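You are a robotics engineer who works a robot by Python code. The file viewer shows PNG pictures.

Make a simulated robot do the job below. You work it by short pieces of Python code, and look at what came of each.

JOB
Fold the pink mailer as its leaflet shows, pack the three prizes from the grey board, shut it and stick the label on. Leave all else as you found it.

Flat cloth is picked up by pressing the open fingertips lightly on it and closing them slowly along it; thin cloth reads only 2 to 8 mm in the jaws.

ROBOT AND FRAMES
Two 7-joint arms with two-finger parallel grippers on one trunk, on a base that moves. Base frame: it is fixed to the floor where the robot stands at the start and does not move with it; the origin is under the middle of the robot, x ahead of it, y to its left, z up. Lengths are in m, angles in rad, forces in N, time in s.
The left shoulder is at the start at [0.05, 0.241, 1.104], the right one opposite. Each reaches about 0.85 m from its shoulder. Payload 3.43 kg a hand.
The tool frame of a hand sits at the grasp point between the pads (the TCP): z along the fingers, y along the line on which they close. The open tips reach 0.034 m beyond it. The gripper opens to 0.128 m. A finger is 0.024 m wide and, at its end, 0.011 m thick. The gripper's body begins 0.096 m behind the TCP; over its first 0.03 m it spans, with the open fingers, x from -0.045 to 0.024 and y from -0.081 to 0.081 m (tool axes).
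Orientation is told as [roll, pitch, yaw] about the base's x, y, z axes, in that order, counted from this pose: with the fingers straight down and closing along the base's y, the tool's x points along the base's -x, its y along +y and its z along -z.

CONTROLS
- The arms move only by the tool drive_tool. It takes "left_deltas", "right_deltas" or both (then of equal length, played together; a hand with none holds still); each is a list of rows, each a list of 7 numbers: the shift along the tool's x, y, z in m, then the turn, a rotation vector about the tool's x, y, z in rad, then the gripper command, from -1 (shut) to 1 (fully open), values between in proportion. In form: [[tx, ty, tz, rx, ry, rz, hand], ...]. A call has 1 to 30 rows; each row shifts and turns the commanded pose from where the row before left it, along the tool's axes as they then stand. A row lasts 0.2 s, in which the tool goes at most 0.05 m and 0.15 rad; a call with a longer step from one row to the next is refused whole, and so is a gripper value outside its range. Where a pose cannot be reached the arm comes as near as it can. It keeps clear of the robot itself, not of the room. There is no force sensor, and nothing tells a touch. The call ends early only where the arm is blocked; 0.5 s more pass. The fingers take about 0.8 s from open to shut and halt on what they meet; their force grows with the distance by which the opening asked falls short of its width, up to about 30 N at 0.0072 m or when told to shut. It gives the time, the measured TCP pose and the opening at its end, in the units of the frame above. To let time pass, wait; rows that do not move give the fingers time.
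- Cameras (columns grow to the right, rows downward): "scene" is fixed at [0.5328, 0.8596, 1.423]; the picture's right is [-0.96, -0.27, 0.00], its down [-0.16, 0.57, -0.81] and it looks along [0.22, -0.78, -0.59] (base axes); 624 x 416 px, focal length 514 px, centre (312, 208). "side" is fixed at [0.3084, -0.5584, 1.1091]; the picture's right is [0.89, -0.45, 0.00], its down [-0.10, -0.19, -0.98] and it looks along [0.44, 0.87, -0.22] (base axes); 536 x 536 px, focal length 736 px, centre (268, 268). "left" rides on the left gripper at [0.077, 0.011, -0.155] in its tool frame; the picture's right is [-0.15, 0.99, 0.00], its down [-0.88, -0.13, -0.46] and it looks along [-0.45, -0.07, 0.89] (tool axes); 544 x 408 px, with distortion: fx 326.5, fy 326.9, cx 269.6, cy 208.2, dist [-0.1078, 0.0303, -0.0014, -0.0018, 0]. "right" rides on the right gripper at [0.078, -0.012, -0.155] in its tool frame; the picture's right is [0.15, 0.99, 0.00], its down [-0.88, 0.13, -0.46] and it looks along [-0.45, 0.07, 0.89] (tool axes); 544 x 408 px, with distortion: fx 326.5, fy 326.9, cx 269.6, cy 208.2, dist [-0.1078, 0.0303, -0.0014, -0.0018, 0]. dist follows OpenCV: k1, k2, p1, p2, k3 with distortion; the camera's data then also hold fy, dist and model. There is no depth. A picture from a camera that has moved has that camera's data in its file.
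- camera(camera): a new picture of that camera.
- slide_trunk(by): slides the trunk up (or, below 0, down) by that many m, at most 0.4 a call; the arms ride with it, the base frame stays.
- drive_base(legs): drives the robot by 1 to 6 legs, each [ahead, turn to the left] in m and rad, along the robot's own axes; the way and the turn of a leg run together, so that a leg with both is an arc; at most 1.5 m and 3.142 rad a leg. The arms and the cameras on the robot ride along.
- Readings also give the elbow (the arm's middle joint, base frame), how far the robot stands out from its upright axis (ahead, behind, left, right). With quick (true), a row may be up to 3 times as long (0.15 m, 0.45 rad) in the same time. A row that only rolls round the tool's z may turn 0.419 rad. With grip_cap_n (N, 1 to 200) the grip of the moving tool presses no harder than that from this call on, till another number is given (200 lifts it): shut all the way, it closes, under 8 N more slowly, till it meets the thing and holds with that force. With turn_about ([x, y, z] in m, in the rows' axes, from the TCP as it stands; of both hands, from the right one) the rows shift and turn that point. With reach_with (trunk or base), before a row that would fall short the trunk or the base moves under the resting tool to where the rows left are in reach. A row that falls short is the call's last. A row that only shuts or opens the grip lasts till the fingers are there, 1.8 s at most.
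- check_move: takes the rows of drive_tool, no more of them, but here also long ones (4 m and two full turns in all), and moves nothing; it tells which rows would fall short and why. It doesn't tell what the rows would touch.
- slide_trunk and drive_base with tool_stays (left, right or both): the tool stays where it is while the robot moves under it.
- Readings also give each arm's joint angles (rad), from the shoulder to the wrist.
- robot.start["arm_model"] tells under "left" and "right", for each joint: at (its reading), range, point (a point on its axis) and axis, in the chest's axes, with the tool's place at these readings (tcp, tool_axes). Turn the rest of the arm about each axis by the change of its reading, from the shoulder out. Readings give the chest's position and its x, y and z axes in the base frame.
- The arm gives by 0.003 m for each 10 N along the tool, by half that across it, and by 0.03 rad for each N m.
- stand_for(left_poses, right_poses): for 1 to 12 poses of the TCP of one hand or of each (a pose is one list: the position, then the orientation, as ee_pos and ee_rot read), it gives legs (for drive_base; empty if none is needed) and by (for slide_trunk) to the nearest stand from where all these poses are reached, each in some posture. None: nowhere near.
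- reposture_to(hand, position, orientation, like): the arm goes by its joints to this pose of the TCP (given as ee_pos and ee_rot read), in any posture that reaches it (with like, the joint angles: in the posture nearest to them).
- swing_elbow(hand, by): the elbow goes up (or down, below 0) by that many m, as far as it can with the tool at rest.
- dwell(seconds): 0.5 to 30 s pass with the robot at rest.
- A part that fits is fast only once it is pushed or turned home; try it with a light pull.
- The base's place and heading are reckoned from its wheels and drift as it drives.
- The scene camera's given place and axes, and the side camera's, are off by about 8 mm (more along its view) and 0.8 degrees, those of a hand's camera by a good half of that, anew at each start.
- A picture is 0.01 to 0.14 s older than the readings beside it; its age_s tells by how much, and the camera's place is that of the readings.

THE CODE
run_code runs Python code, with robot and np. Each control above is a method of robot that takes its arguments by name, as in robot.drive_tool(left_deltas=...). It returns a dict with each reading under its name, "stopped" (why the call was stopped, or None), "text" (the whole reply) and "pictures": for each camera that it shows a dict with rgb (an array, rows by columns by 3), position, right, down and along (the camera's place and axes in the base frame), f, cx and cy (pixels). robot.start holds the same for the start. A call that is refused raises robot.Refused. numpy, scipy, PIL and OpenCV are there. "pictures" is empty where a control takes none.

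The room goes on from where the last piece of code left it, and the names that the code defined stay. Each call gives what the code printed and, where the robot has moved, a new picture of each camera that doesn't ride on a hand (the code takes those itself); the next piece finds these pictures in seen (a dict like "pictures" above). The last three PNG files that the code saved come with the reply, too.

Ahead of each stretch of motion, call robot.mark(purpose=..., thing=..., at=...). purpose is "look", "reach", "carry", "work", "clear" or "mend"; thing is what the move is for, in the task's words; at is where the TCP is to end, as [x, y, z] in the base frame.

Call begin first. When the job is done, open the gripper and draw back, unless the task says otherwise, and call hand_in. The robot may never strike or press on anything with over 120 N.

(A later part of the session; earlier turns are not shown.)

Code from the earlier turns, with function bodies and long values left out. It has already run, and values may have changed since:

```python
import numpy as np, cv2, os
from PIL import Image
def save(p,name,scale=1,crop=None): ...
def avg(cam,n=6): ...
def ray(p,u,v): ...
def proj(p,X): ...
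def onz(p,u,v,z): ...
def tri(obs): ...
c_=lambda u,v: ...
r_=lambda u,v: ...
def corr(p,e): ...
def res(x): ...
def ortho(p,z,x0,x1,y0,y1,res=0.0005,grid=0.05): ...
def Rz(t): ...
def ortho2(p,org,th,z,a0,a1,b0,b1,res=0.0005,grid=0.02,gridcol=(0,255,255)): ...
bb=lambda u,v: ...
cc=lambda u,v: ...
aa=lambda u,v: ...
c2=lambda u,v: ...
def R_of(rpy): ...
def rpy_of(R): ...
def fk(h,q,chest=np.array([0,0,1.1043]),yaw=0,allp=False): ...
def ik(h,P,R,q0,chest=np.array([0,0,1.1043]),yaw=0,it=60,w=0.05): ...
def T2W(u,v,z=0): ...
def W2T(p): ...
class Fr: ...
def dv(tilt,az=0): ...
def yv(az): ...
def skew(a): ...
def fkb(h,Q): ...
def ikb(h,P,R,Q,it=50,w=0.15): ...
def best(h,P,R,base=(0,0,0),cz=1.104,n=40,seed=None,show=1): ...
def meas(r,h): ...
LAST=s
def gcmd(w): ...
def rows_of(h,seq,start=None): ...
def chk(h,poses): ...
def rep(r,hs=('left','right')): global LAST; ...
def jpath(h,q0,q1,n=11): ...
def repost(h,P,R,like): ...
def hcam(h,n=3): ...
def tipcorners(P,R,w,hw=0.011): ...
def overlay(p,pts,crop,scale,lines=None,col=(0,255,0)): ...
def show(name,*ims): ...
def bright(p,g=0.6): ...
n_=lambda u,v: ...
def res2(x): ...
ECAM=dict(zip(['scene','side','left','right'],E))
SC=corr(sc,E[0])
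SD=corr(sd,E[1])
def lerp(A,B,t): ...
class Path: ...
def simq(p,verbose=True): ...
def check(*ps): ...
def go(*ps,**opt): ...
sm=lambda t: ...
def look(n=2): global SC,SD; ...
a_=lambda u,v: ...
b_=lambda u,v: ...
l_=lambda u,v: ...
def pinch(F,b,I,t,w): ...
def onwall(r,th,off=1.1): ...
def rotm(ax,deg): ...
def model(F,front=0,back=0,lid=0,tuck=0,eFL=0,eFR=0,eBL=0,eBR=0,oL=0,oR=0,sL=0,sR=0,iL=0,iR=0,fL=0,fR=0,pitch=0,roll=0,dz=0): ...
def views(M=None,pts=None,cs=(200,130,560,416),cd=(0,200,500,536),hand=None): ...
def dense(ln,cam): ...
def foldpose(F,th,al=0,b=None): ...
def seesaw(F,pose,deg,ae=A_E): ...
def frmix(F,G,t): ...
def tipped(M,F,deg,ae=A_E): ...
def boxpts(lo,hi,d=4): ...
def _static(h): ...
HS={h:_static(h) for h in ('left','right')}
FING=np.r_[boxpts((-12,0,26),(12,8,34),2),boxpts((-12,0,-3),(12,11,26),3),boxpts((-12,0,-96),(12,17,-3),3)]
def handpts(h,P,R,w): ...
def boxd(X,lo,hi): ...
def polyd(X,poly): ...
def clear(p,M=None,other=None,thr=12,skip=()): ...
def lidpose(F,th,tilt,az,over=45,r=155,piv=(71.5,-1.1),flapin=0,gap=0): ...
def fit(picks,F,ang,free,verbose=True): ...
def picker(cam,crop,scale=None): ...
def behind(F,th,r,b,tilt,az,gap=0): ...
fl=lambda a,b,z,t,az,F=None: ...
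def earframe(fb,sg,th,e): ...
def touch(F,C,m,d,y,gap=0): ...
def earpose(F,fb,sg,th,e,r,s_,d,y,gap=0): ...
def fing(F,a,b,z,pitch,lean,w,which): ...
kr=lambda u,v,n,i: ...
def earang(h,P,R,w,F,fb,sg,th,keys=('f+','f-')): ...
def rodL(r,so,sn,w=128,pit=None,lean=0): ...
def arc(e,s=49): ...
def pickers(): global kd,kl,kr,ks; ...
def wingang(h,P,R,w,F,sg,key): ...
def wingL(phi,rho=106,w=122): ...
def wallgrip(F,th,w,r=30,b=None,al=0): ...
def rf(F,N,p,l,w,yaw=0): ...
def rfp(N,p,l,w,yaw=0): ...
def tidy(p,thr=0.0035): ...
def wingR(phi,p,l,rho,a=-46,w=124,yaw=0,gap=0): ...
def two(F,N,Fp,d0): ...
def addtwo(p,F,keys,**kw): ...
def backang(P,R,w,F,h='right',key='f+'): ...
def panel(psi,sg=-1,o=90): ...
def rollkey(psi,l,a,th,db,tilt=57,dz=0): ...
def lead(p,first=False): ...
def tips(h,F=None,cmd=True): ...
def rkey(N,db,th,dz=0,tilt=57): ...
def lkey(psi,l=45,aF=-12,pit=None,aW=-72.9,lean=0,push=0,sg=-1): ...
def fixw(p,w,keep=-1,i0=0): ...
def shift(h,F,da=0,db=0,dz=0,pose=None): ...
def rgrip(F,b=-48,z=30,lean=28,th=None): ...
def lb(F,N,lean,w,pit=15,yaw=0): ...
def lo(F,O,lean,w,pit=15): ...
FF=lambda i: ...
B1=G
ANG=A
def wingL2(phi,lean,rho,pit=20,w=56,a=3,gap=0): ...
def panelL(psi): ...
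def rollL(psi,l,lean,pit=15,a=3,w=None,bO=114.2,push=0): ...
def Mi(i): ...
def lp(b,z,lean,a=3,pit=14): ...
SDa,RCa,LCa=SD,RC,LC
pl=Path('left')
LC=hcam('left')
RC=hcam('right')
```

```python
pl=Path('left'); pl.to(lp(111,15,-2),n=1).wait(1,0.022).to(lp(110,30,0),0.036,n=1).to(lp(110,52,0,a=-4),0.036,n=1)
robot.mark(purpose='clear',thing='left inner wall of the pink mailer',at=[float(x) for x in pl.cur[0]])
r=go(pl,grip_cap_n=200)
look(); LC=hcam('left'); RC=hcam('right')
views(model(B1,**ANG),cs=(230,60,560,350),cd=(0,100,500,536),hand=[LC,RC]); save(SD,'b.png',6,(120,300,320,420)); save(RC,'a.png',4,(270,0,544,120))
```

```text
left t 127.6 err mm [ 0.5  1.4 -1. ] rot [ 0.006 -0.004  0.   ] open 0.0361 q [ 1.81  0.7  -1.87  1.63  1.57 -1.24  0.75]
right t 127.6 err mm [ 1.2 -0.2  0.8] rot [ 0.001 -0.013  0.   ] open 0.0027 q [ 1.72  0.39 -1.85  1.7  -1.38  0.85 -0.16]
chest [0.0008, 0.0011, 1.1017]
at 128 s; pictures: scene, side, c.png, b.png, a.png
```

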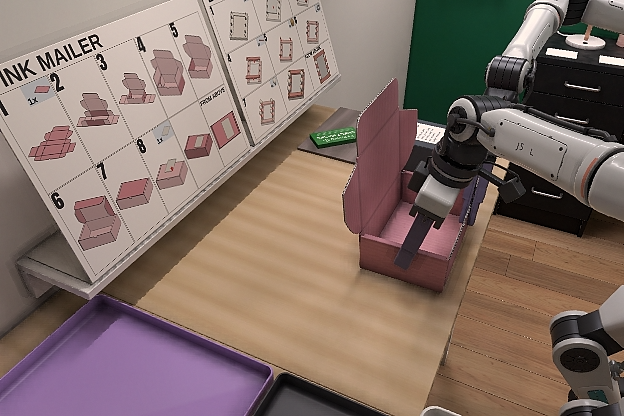

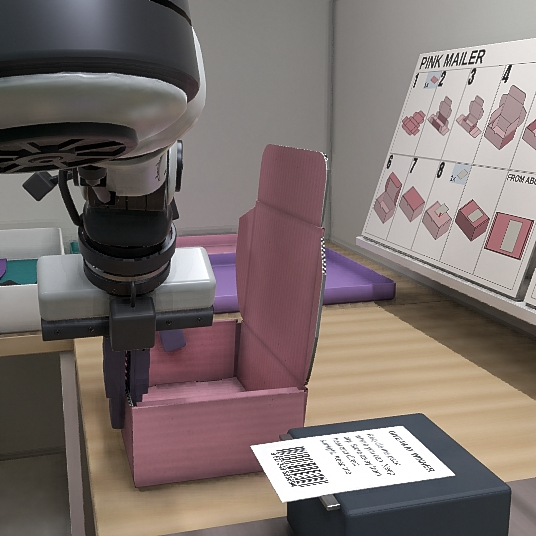

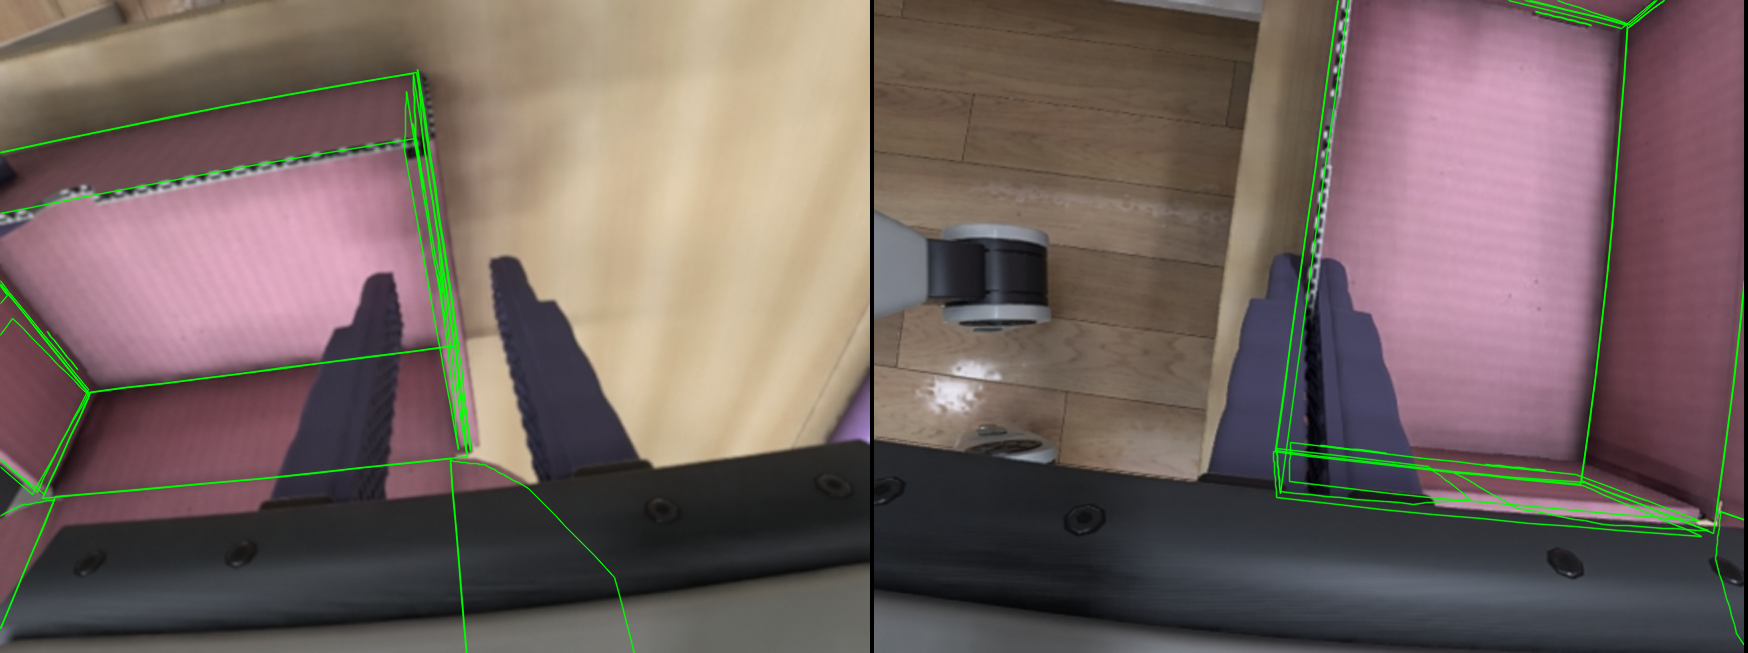

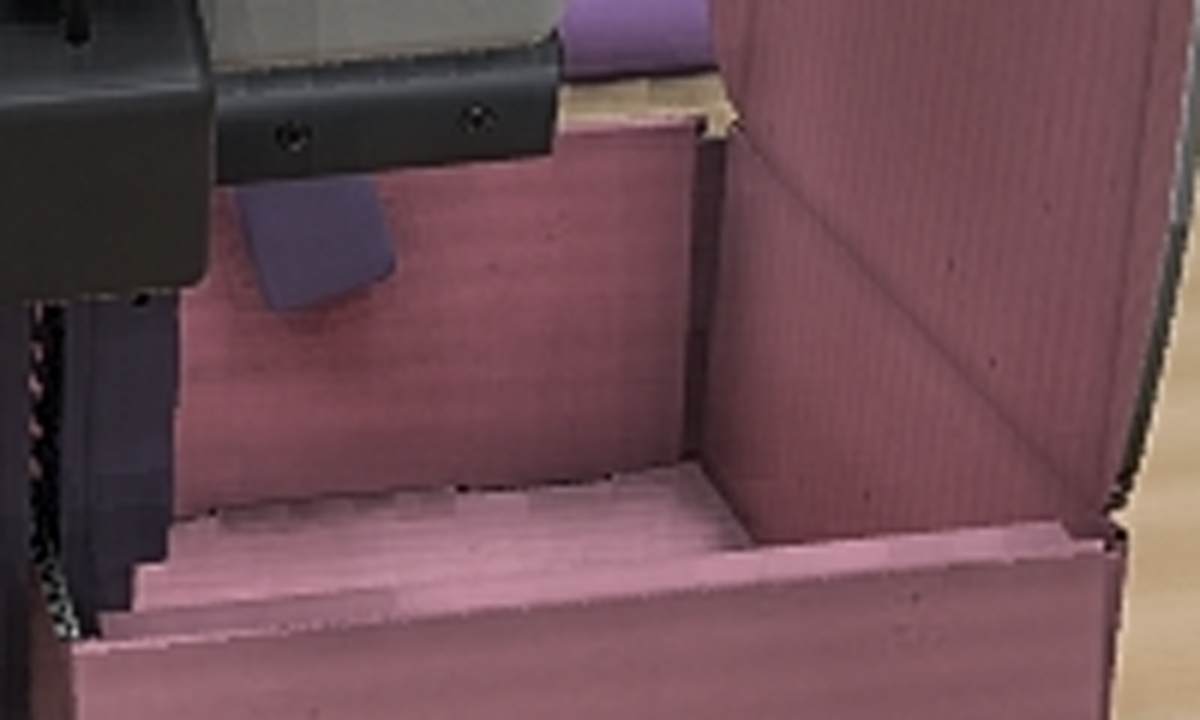

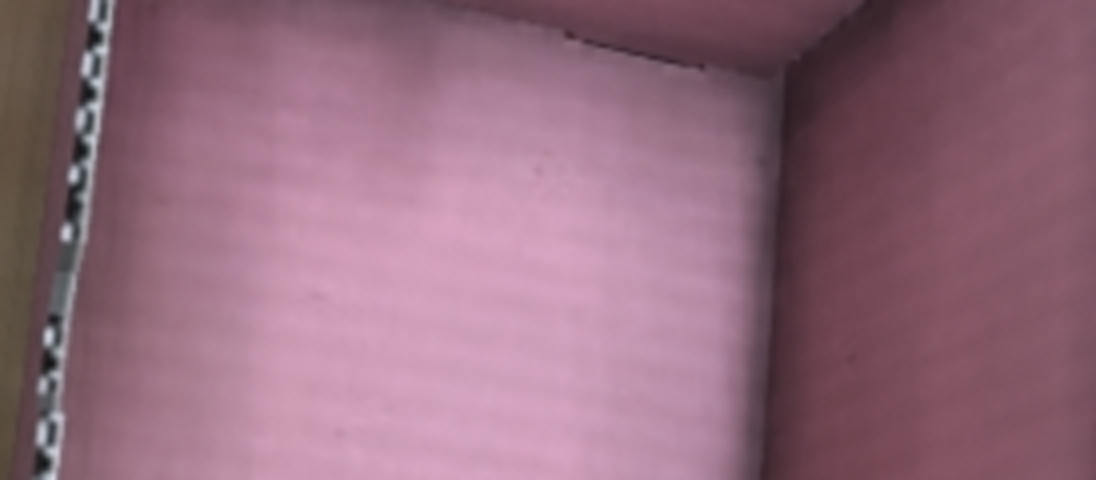

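```python
import inspect
look(); LC=hcam('left'); RC=hcam('right')
save(SC,'a.png',2.2); save(SD,'b.png',2); show('c.png',cv2.resize(LC['rgb'],None,fx=1.5,fy=1.5),cv2.resize(RC['rgb'],None,fx=1.5,fy=1.5))
print(LAST['text'])
```

```text
time_s: 127.6
left_ee_pos: [0.5532, 0.2, 0.8862]
left_ee_rot: [0.007, -0.247, -0.181]
left_opening: 0.0361
left_joint angles: [1.81, 0.703, -1.866, 1.632, 1.571, -1.243, 0.75]
left_elbow: [0.2951, 0.4295, 1.1526]
right_ee_pos: [0.4639, 0.0415, 0.865]
right_ee_rot: [0.004, 0.492, -1.738]
right_opening: 0.0027
right_joint angles: [1.723, 0.393, -1.848, 1.702, -1.382, 0.848, -0.164]
right_elbow: [0.3396, -0.3428, 1.141]
left joints allow a turn about the tool's z of: [3.665, -2.269]
trunk travel left (down, up): [-0.274, 0.127]
robot x, y, heading: [-0.0015, 0.0005, 0.002]
stands out: [0.577, 0.28, 0.497, 0.405]
chest position: [0.0008, 0.0011, 1.1017]
chest axes: [[1.0, 0.0, -0.0002], [0.0, 1.0, 0.0], [0.0002, 0.0, 1.0]]
at 128 s; pictures: a.png, b.png, c.png
```

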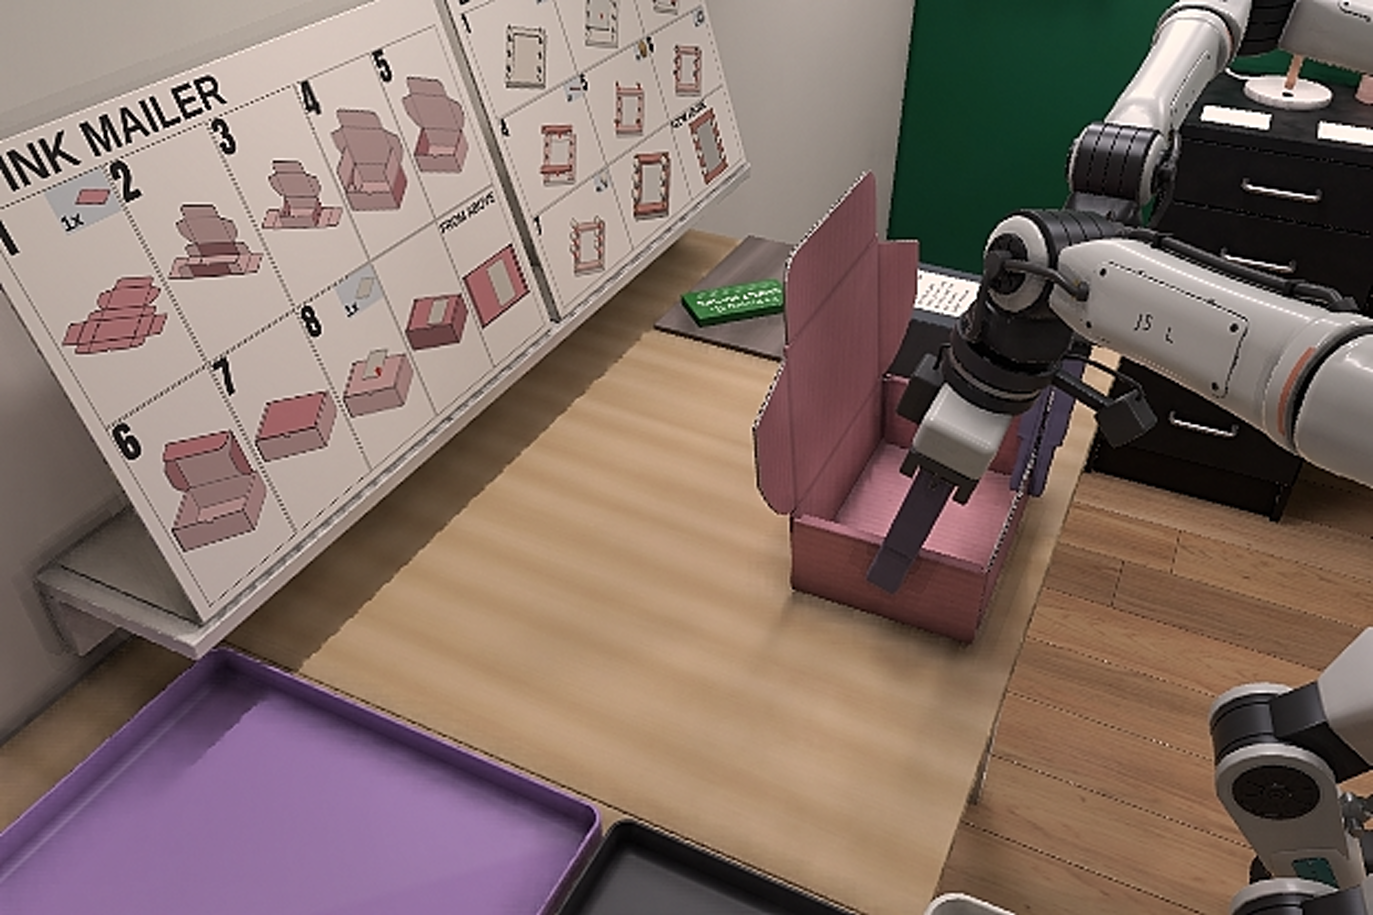

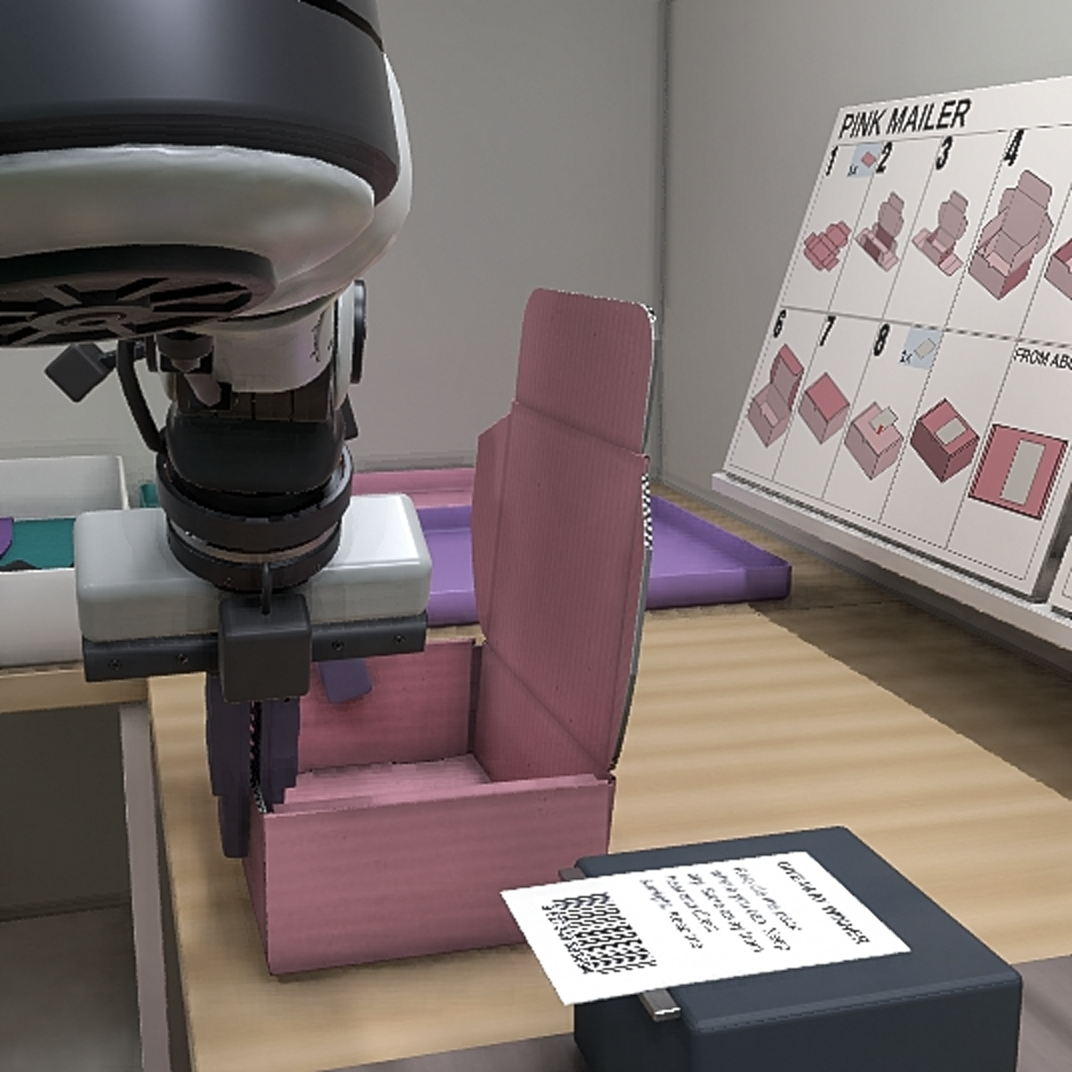

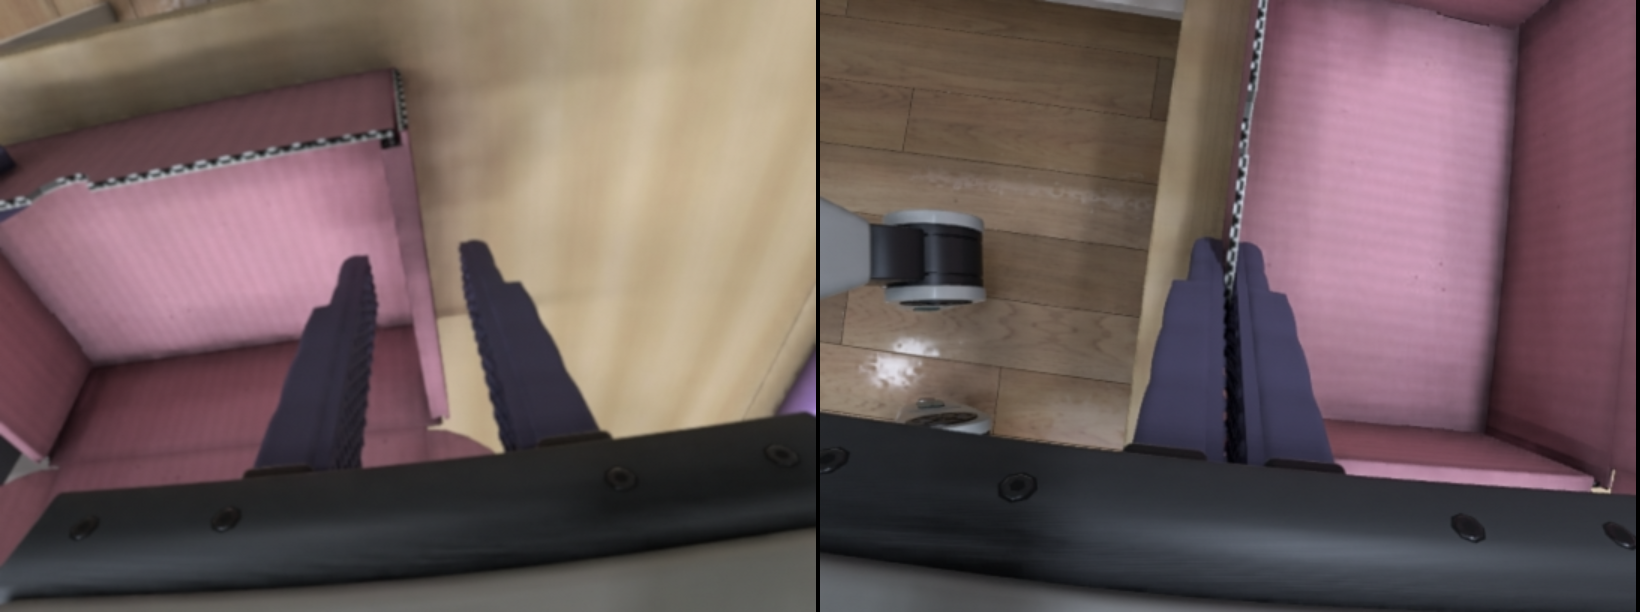

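```python
P0=robot.start['pictures']; print(P0.keys())
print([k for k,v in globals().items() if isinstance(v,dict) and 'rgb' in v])
save(P0['scene'],'a.png',6,(270,80,520,220)); save(P0['side'],'b.png',2)
show('c.png',cv2.resize(P0['left']['rgb'],None,fx=1.5,fy=1.5),cv2.resize(P0['right']['rgb'],None,fx=1.5,fy=1.5))
print(ECAM)
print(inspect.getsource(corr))
```

```text
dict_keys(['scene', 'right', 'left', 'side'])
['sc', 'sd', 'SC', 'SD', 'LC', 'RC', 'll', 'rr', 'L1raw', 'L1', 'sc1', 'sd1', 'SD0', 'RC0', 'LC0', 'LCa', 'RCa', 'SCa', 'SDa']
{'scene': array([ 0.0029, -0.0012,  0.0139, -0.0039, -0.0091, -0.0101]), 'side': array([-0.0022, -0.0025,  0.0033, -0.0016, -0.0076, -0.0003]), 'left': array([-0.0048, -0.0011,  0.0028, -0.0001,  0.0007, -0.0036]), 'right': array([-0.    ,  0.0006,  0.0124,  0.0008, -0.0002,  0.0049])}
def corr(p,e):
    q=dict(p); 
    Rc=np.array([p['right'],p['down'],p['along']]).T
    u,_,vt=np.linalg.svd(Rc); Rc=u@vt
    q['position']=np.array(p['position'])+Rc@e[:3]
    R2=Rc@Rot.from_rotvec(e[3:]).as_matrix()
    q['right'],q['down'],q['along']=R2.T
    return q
at 128 s; pictures: a.png, b.png, c.png
```

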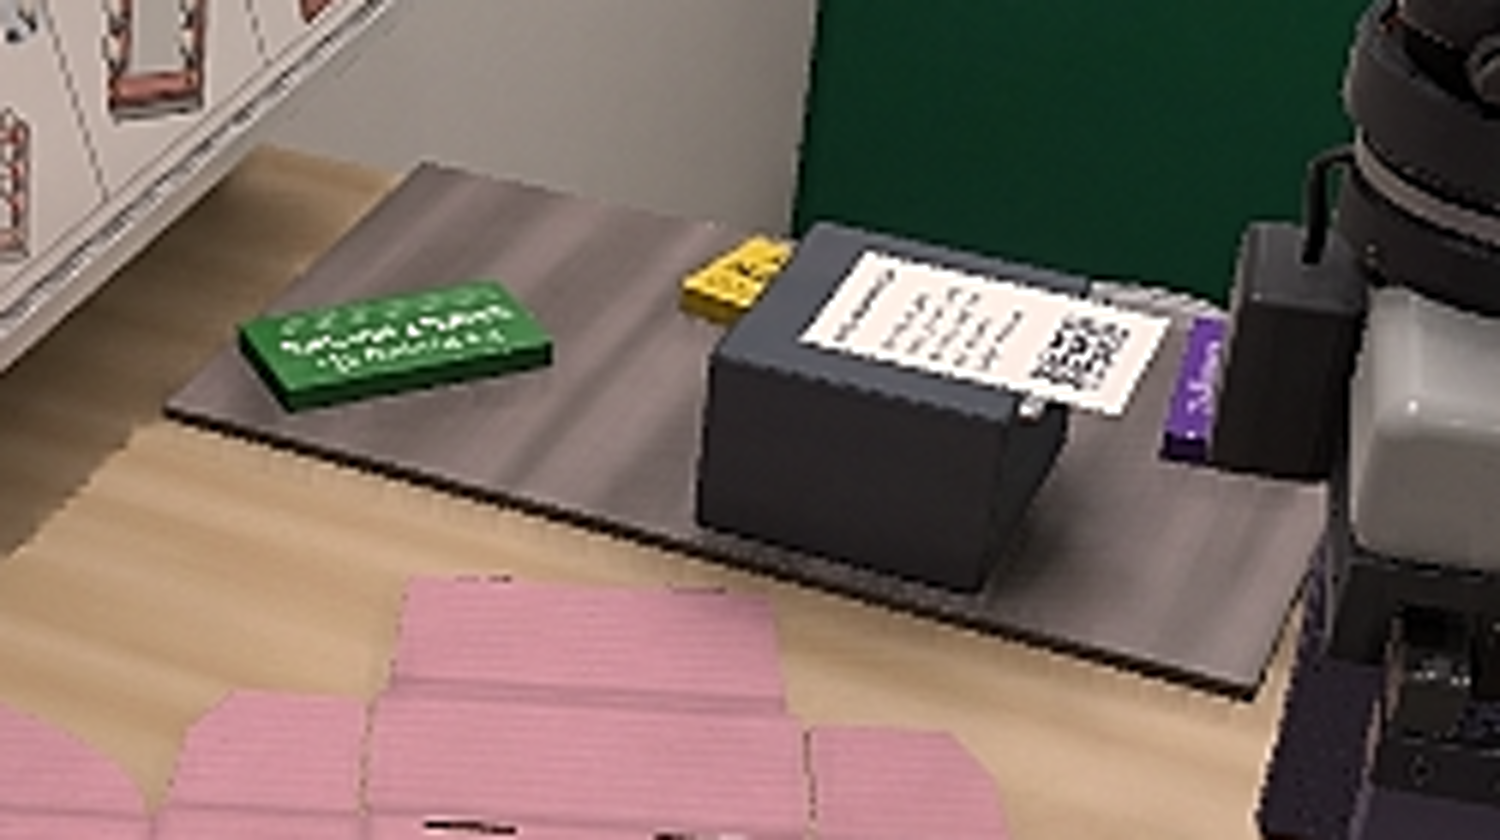

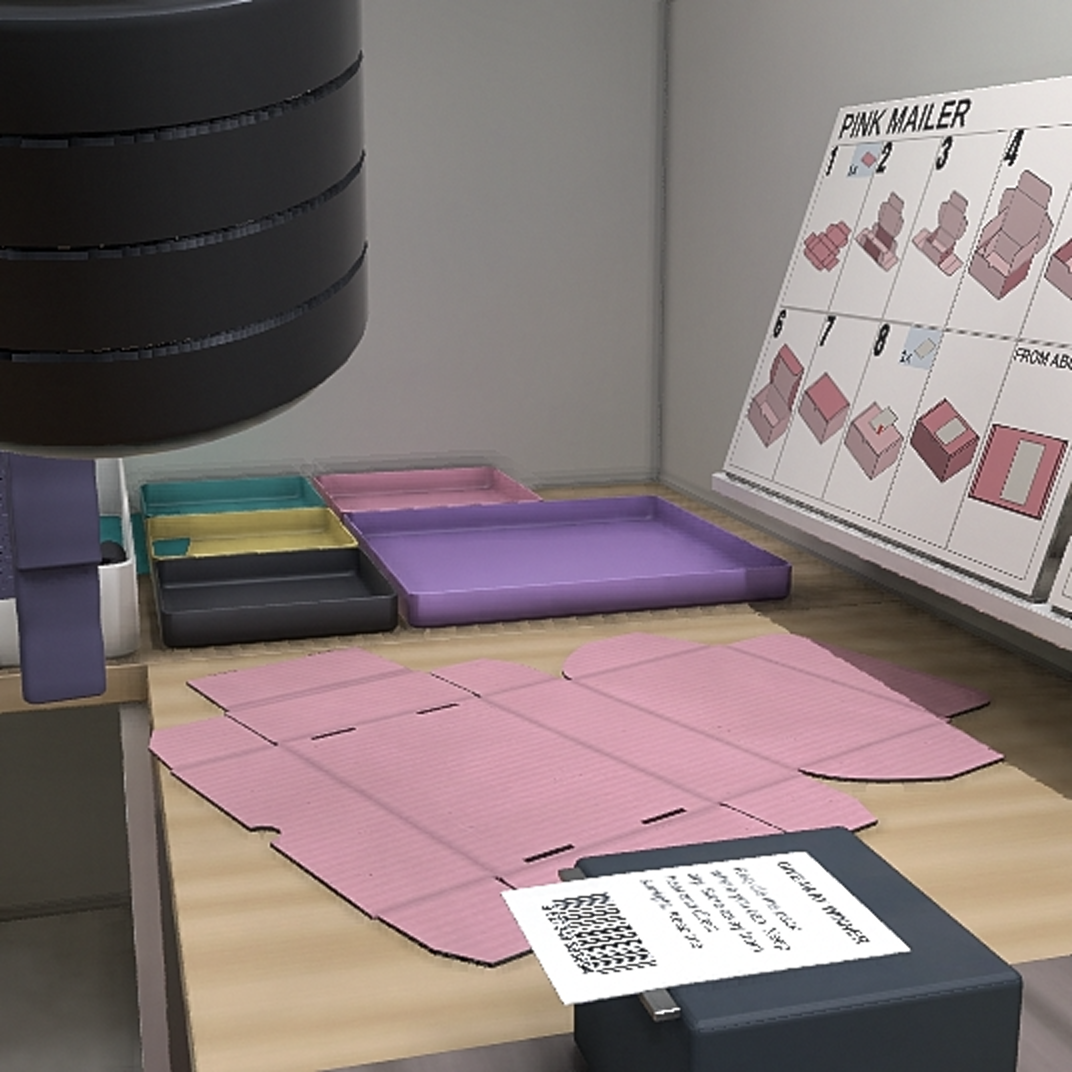

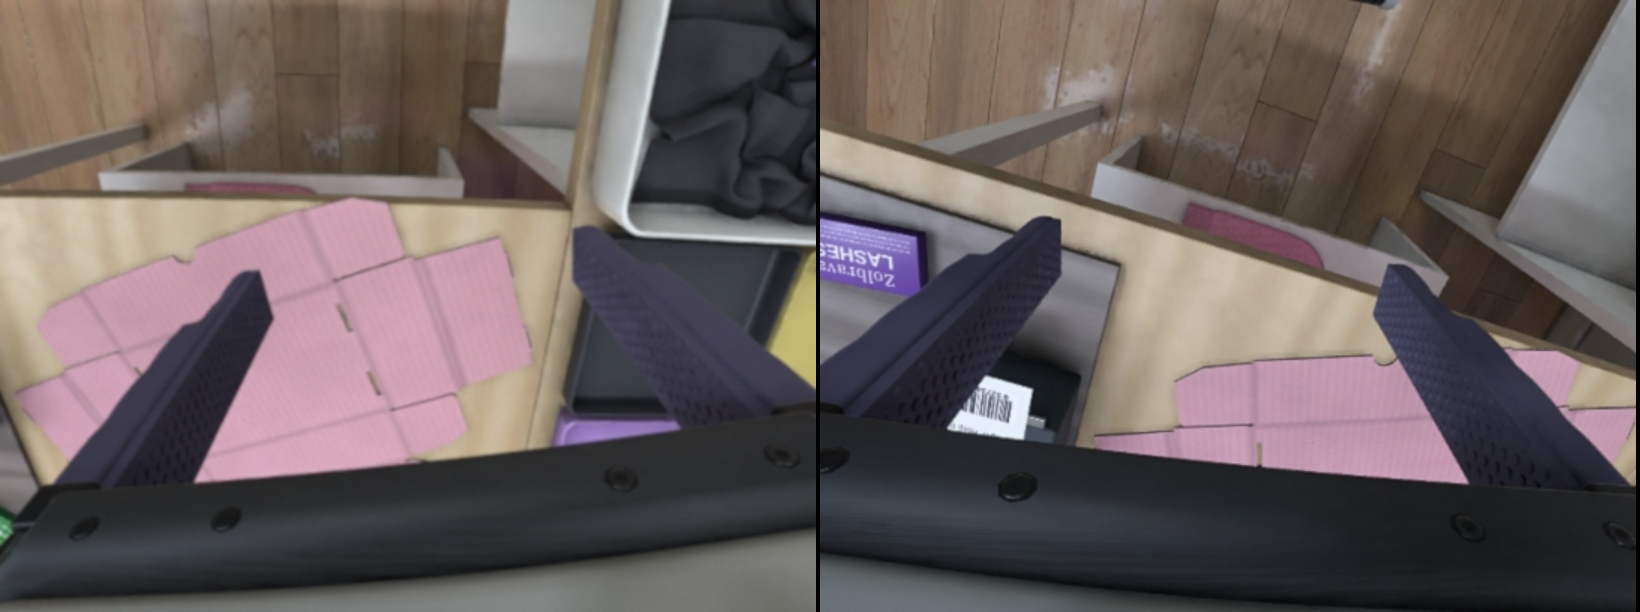

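```python
crop=(270,80,520,220)
ims=[cv2.resize(globals()[k]['rgb'][crop[1]:crop[3],crop[0]:crop[2]],None,fx=3,fy=3,interpolation=cv2.INTER_CUBIC) for k in ('sc','sc1','SCa','SC')]
Image.fromarray(np.vstack([np.hstack(ims[:2]),np.hstack(ims[2:])])).save('a.png')
ims=[globals()[k]['rgb'] for k in ('rr','RC0','RCa','L1','LC0','LCa')]
Image.fromarray(np.vstack([np.hstack(ims[:3]),np.hstack(ims[3:])])).save('b.png')
print(robot.start['arm_model']['right'])
```

```text
{'at': [1.60588, 0.25604, -1.19468, 1.80467, -1.44199, 1.93609, -1.56294], 'range': [[-1.15192, 2.96706], [-0.40143, 2.56563], [-2.56563, 2.56563], [0.03491, 2.51327], [-2.86234, 2.86234], [-2.00713, 2.00713], [-3.00197, 3.00197]], 'point': [[0.05, -0.1767, 0.0], [0.05, -0.2411, 0.0], [0.1399, -0.2647, 0.0032], [0.3542, -0.3017, 0.018], [0.3733, -0.2128, 0.0547], [0.3717, -0.0222, 0.1276], [0.3717, -0.0222, 0.0726]], 'axis': [[0.0, -1.0, 0.0], [0.0351, 0.0, -0.9994], [0.9668, -0.2533, 0.0339], [-0.1256, -0.3553, 0.9263], [-0.0076, 0.934, 0.3572], [-1.0, -0.0081, -0.0001], [0.0001, 0.0, -1.0]], 'slides': [False, False, False, False, False, False, False], 'tcp': [0.3717, -0.0222, -0.1084], 'tool_axes': [[-1.0, -0.0002, -0.0001], [-0.0002, 1.0, 0.0], [0.0001, 0.0, -1.0]]}
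at 128 s; pictures: a.png, b.png
```

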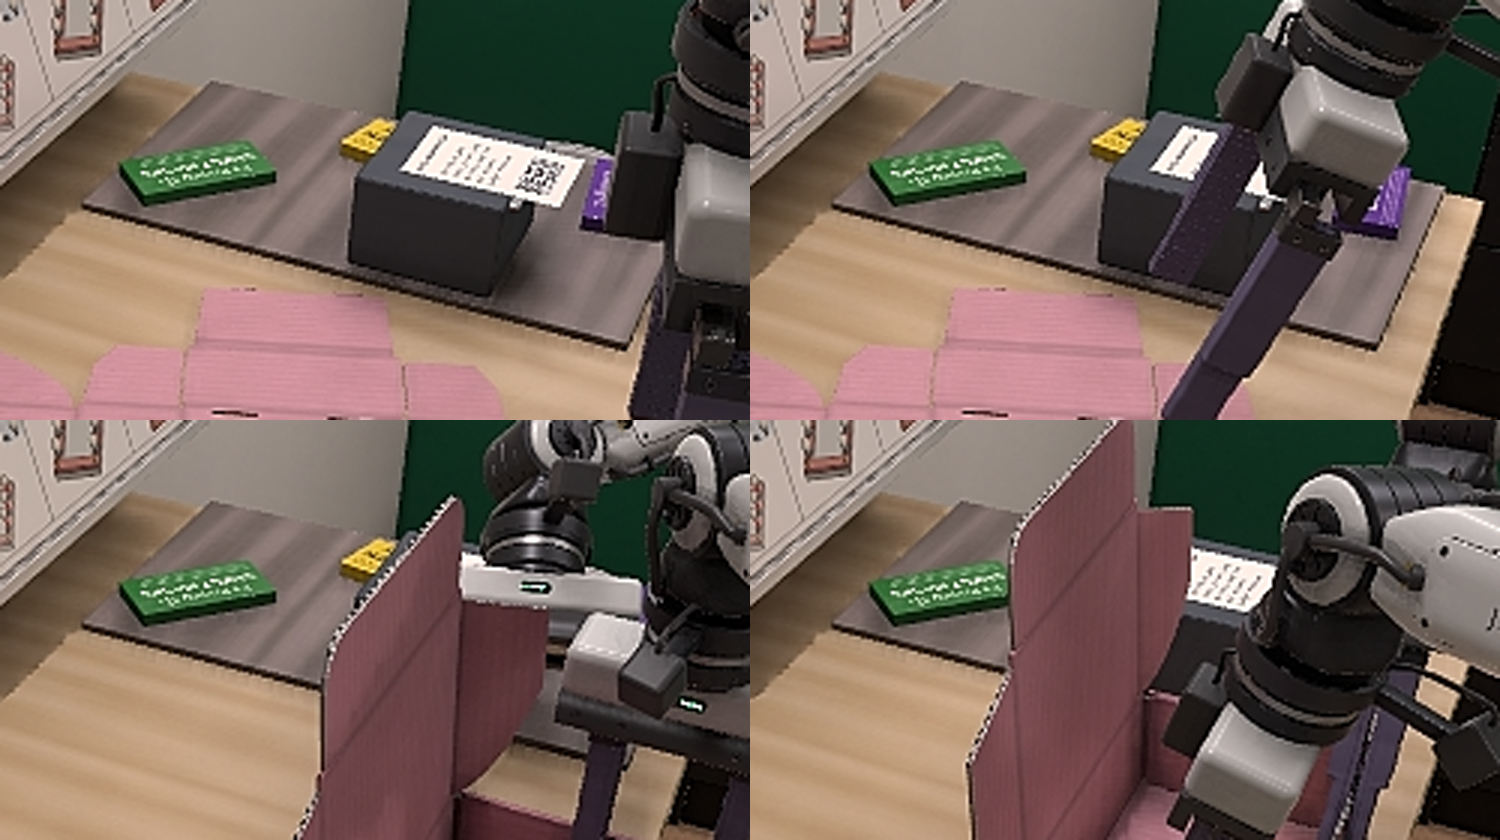

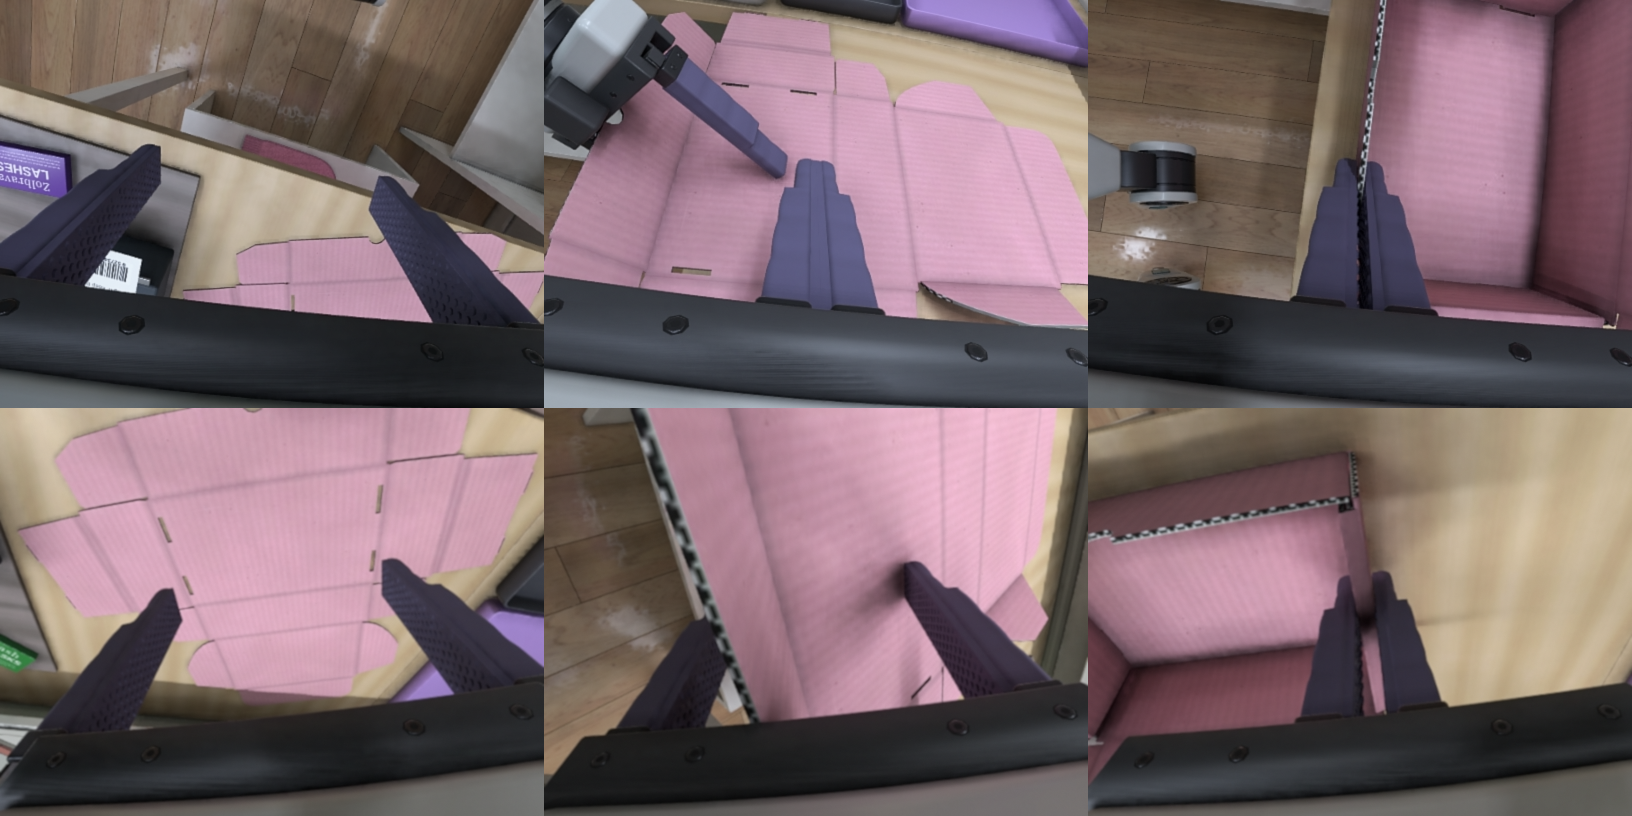

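```python
print(ANG, B1.c, np.degrees(B1.th))
M=model(B1,**ANG)
views(M,cs=(300,60,520,310),cd=(80,120,400,500),hand=[LC,RC])
for k,v in HS['right'].items(): print(k,len(v),v.min(0),v.max(0))
print(FING.min(0),FING.max(0))
for z in np.unique(np.round(FING[:,2]/10)*10): 
    m=abs(FING[:,2]-z)<5.01; print(z,FING[m].min(0).round(1),FING[m].max(0).round(1))
```

```text
{'front': 90, 'back': np.float64(84.33218188674023), 'fR': np.float64(15.877149082989993), 'eBR': 90, 'eFR': 90, 'eBL': 90, 'lid': np.float64(-0.7052271823274061), 'eFL': 90, 'oL': 90, 'oR': np.float64(90.75501982936777), 'iR': 90, 'sR': 90, 'roll': 0, 'dz': 0, 'sL': 90, 'iL': 90} [0.5451 0.0881 0.8022] -10.28818736025723
body 1308 [ -45.  -81. -160.] [ 24.  81. -96.]
wrist 740 [ -57.8922  -57.9371 -293.8881] [  57.6449   57.8695 -150.    ]
cam 268 [  62.  -32. -190.] [ 106.    8. -146.]
[-12.   0. -96.] [12. 17. 34.]
-100.0 [-12.   0. -96.] [ 12.  17. -96.]
-90.0 [-12.   0. -93.] [ 12.  17. -87.]
-80.0 [-12.   0. -84.] [ 12.  17. -75.]
-70.0 [-12.   0. -75.] [ 12.  17. -66.]
-60.0 [-12.   0. -63.] [ 12.  17. -57.]
-50.0 [-12.   0. -54.] [ 12.  17. -45.]
-40.0 [-12.   0. -45.] [ 12.  17. -36.]
-30.0 [-12.   0. -33.] [ 12.  17. -27.]
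-20.0 [-12.   0. -24.] [ 12.  17. -15.]
-10.0 [-12.   0. -15.] [12. 17. -6.]
-0.0 [-12.   0.  -3.] [12.  17.   3.4]
10.0 [-12.    0.    6.7] [12.  11.  13.1]
20.0 [-12.    0.   16.3] [12.  11.  22.8]
30.0 [-12.   0.  26.] [12. 11. 34.]
at 128 s; pictures: a.png, b.png, c.png
```

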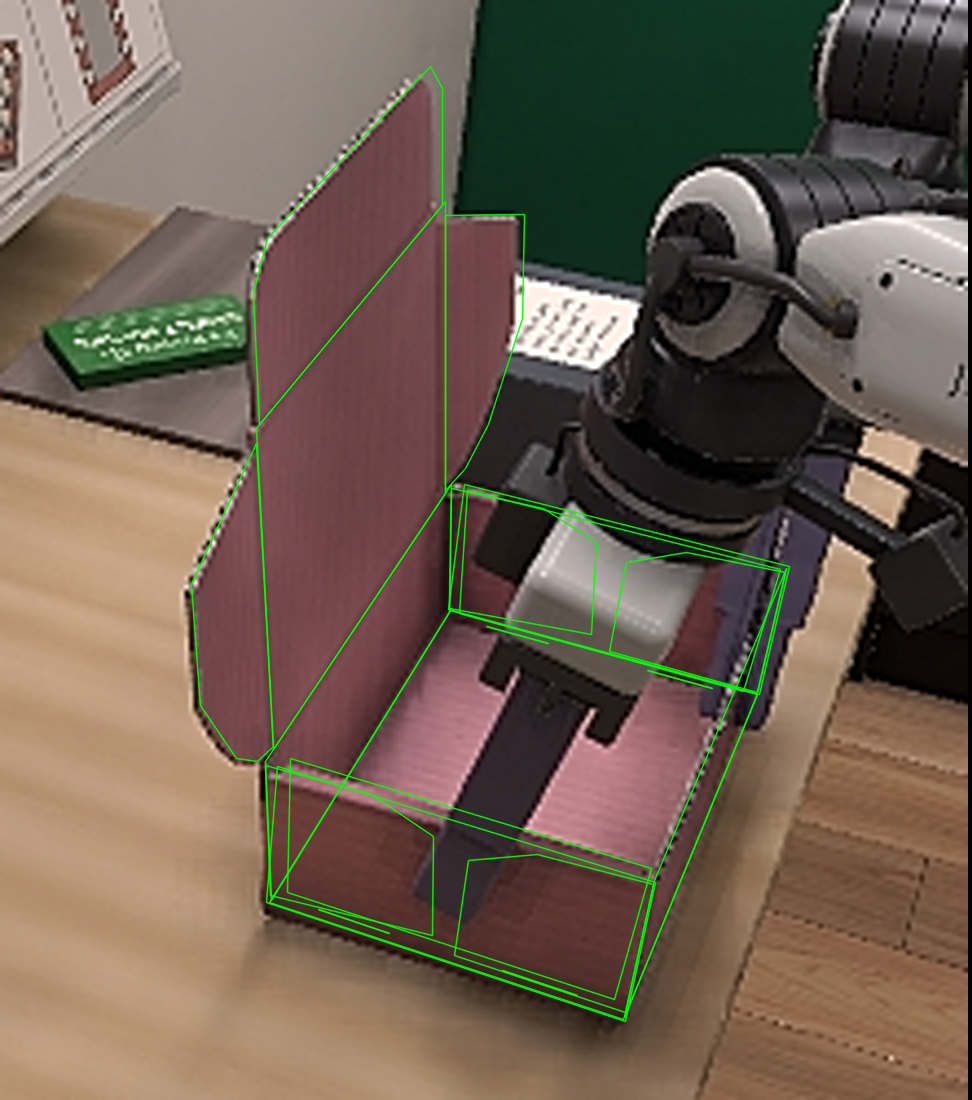

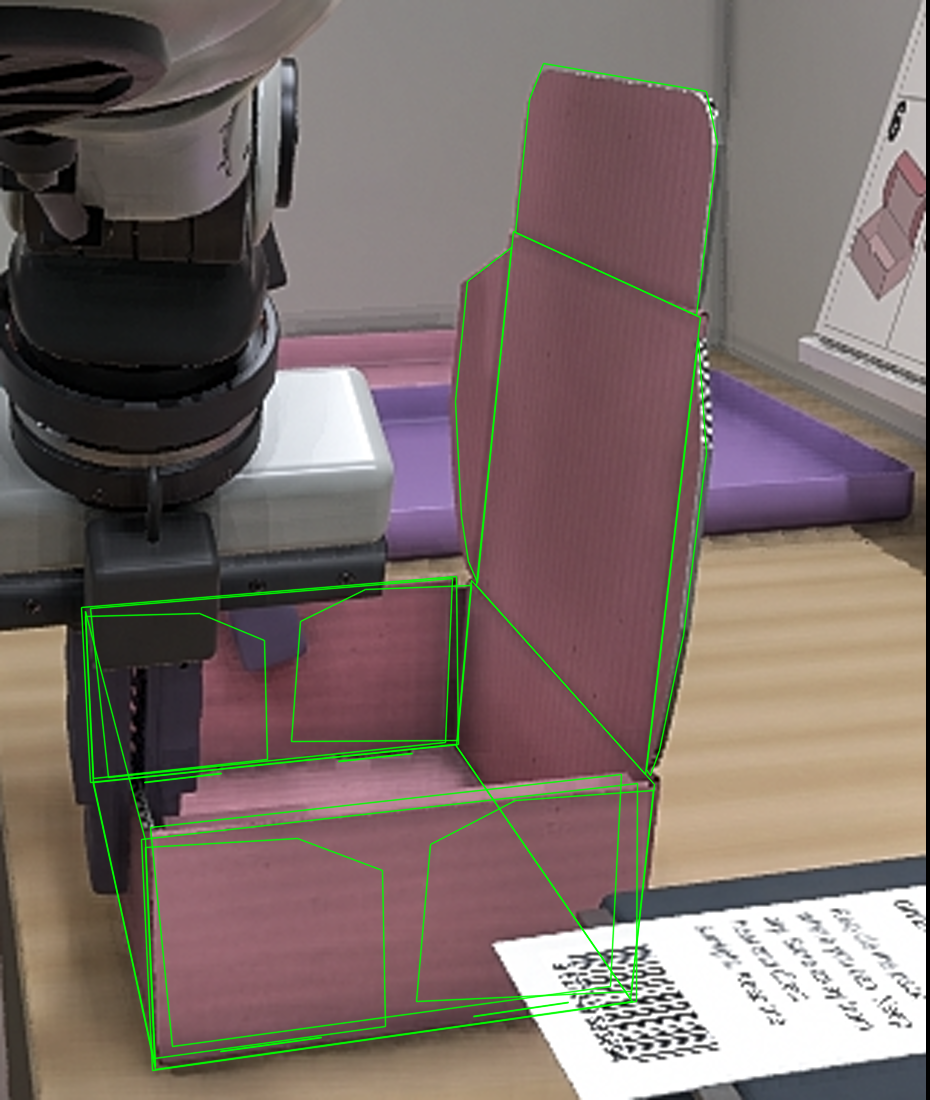

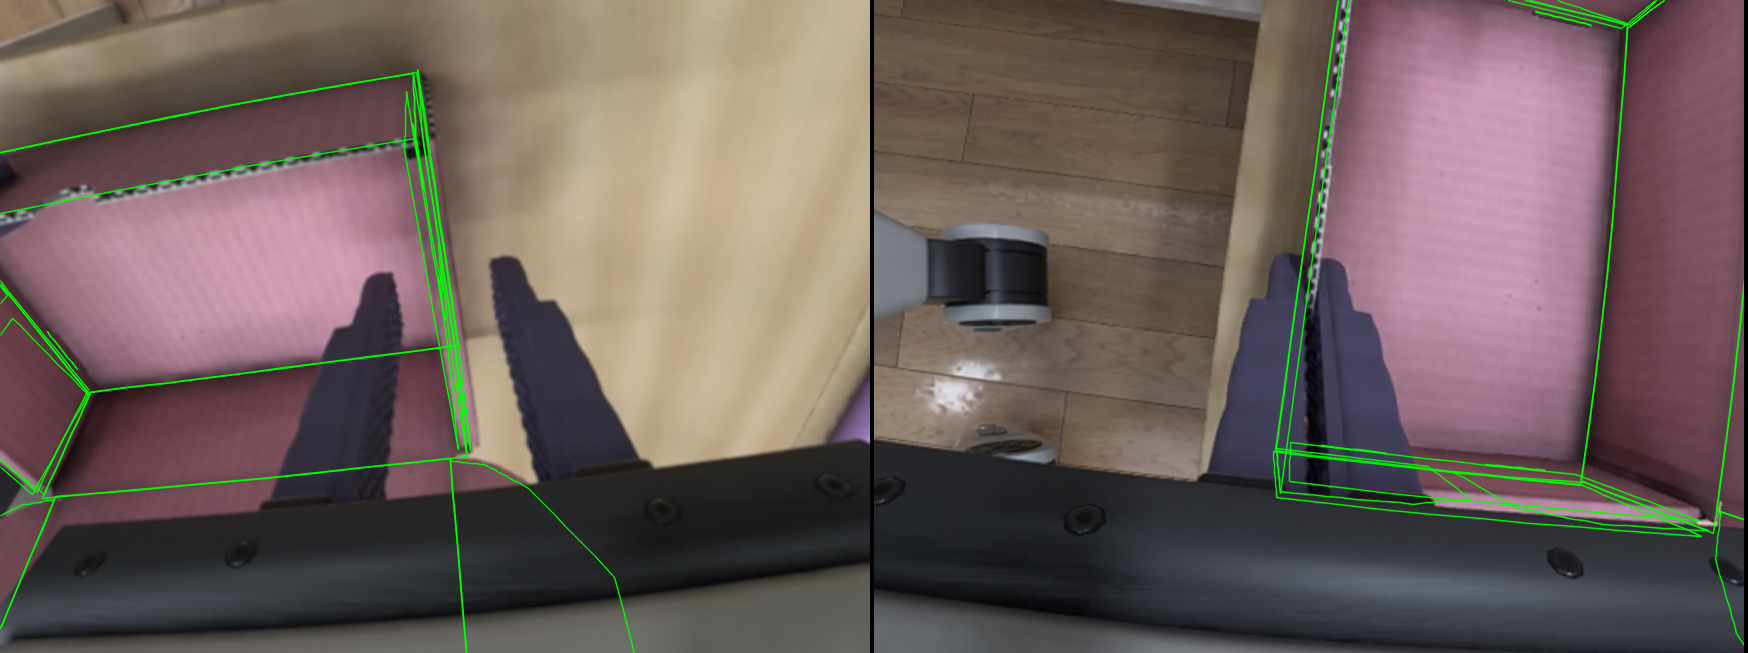

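```python
ks=picker(SC,(300,60,520,310)); kd=picker(SD,(80,120,400,500))
kl=lambda u,v,n,i:(LC,u/1.6,v/1.6,n,i); kr=lambda u,v,n,i:(RC,(u-874)/1.6,v/1.6,n,i)
pk=[kd(705,314,'lid',3),kd(511,233,'lid',2),kd(148,838,'oR',3),kd(652,782,'oR',2),kd(461,284,'fL',4),
    ks(266,908,'oL',1),ks(626,1018,'oL',0),ks(652,888,'oL',3),ks(264,776,'oL',2),ks(516,217,'fR',4),ks(189,588,'fL',4),ks(434,203,'lid',3),ks(253,430,'lid',2),
    kl(427,75,'oL',3),kl(478,446,'oL',2)]
ANG['fL']=0
B2,A2=fit(pk,B1,ANG,['a','b','yaw','back','lid','fR','fL'])
M=model(B2,**A2); print(B2.inv(M['lid'][2]),B2.inv(M['lid'][3]), B1.inv(B2.p(-20,109.2,0)))
def tuckc(F,A):
    L=model(F,**A)['lid']; c=F.inv((L[2]+L[3])/2); return c[0],c[2]
def tgrip(F,C,beta,r=50,b=-66,psi=0):
    "right hand on the tuck from the right side, camera toward the crease"
    t=np.array([np.cos(np.radians(beta)),0,np.sin(np.radians(beta))]); d=np.array([0,1.,0])*np.cos(np.radians(psi))-t*np.sin(np.radians(psi))
    y=np.cross([0,1.,0],-t)
    return F.tip(C[0]+r*t[0],b,C[1]+r*t[2],d,y)
C=tuckc(B2,A2); b0=A2['back']+A2['lid']; print(C,b0)
for tau in (0,50,100,150):
    P,R=tgrip(B2,C,b0+tau)
    for q,e,m,el in best('right',P,R,show=3): print(tau,np.round(q,2),round(e,4),round(m,2),np.round(el,2))
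```

```text
{'a': 0.1, 'b': 2.6, 'yaw': 0.9, 'back': 81.7, 'lid': 2.7, 'fR': 18.1, 'fL': 0.4} res px [ 0.4  1.1  0.7  4.9  1.3  0.3  1.7  1.7  3.2  0.   0.9  0.3  1.1 33.1  0.5]
[ 95.2453 102.5    205.9921] [  95.2453 -102.5     205.9921] [-21.6712 111.5033   0.    ]
(np.float64(95.2453483587144), np.float64(205.99212086760608)) 84.35015197285536
0 [ 1.39  0.56 -1.38  1.09 -0.19  0.89  1.68] 0.0 0.96 [ 0.32 -0.39  1.06]
0 [ 1.3   0.54 -1.21  1.09 -0.37  0.91  1.78] 0.0 0.94 [ 0.32 -0.38  1.04]
0 [ 1.2   0.49 -0.98  1.09 -0.62  0.96  1.9 ] 0.0 0.89 [ 0.32 -0.37  1.01]
50 [ 1.38  0.67 -1.46  1.33 -0.1   0.75  0.74] 0.0 1.07 [ 0.3  -0.42  1.06]
50 [ 1.06  0.56 -0.89  1.33 -0.73  0.87  1.11] 0.0 0.96 [ 0.29 -0.39  0.98]
50 [ 1.53  0.67 -1.7   1.33  0.18  0.76  0.56] 0.0 0.86 [ 0.31 -0.42  1.09]
100 [ 1.23  0.68 -1.35  1.38 -0.21  0.73 -0.15] 0.0 1.08 [ 0.29 -0.42  1.02]
100 [ 1.16  0.66 -1.24  1.38 -0.33  0.75 -0.06] 0.0 1.07 [ 0.29 -0.42  1.01]
100 [ 1.12  0.65 -1.17  1.38 -0.41  0.76 -0.02] 0.0 1.05 [ 0.29 -0.41  1.  ]
150 [ 1.29  0.61 -1.53  1.21  0.02  0.82 -1.22] 0.0 1.02 [ 0.3  -0.4   1.03]
150 [ 1.03  0.55 -1.06  1.21 -0.51  0.87 -0.93] 0.0 0.95 [ 0.29 -0.39  0.97]
150 [ 1.42  0.6  -1.77  1.21  0.28  0.83 -1.37] 0.0 0.8 [ 0.31 -0.4   1.06]
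at 128 s; pictures: none, as the robot has not moved
```

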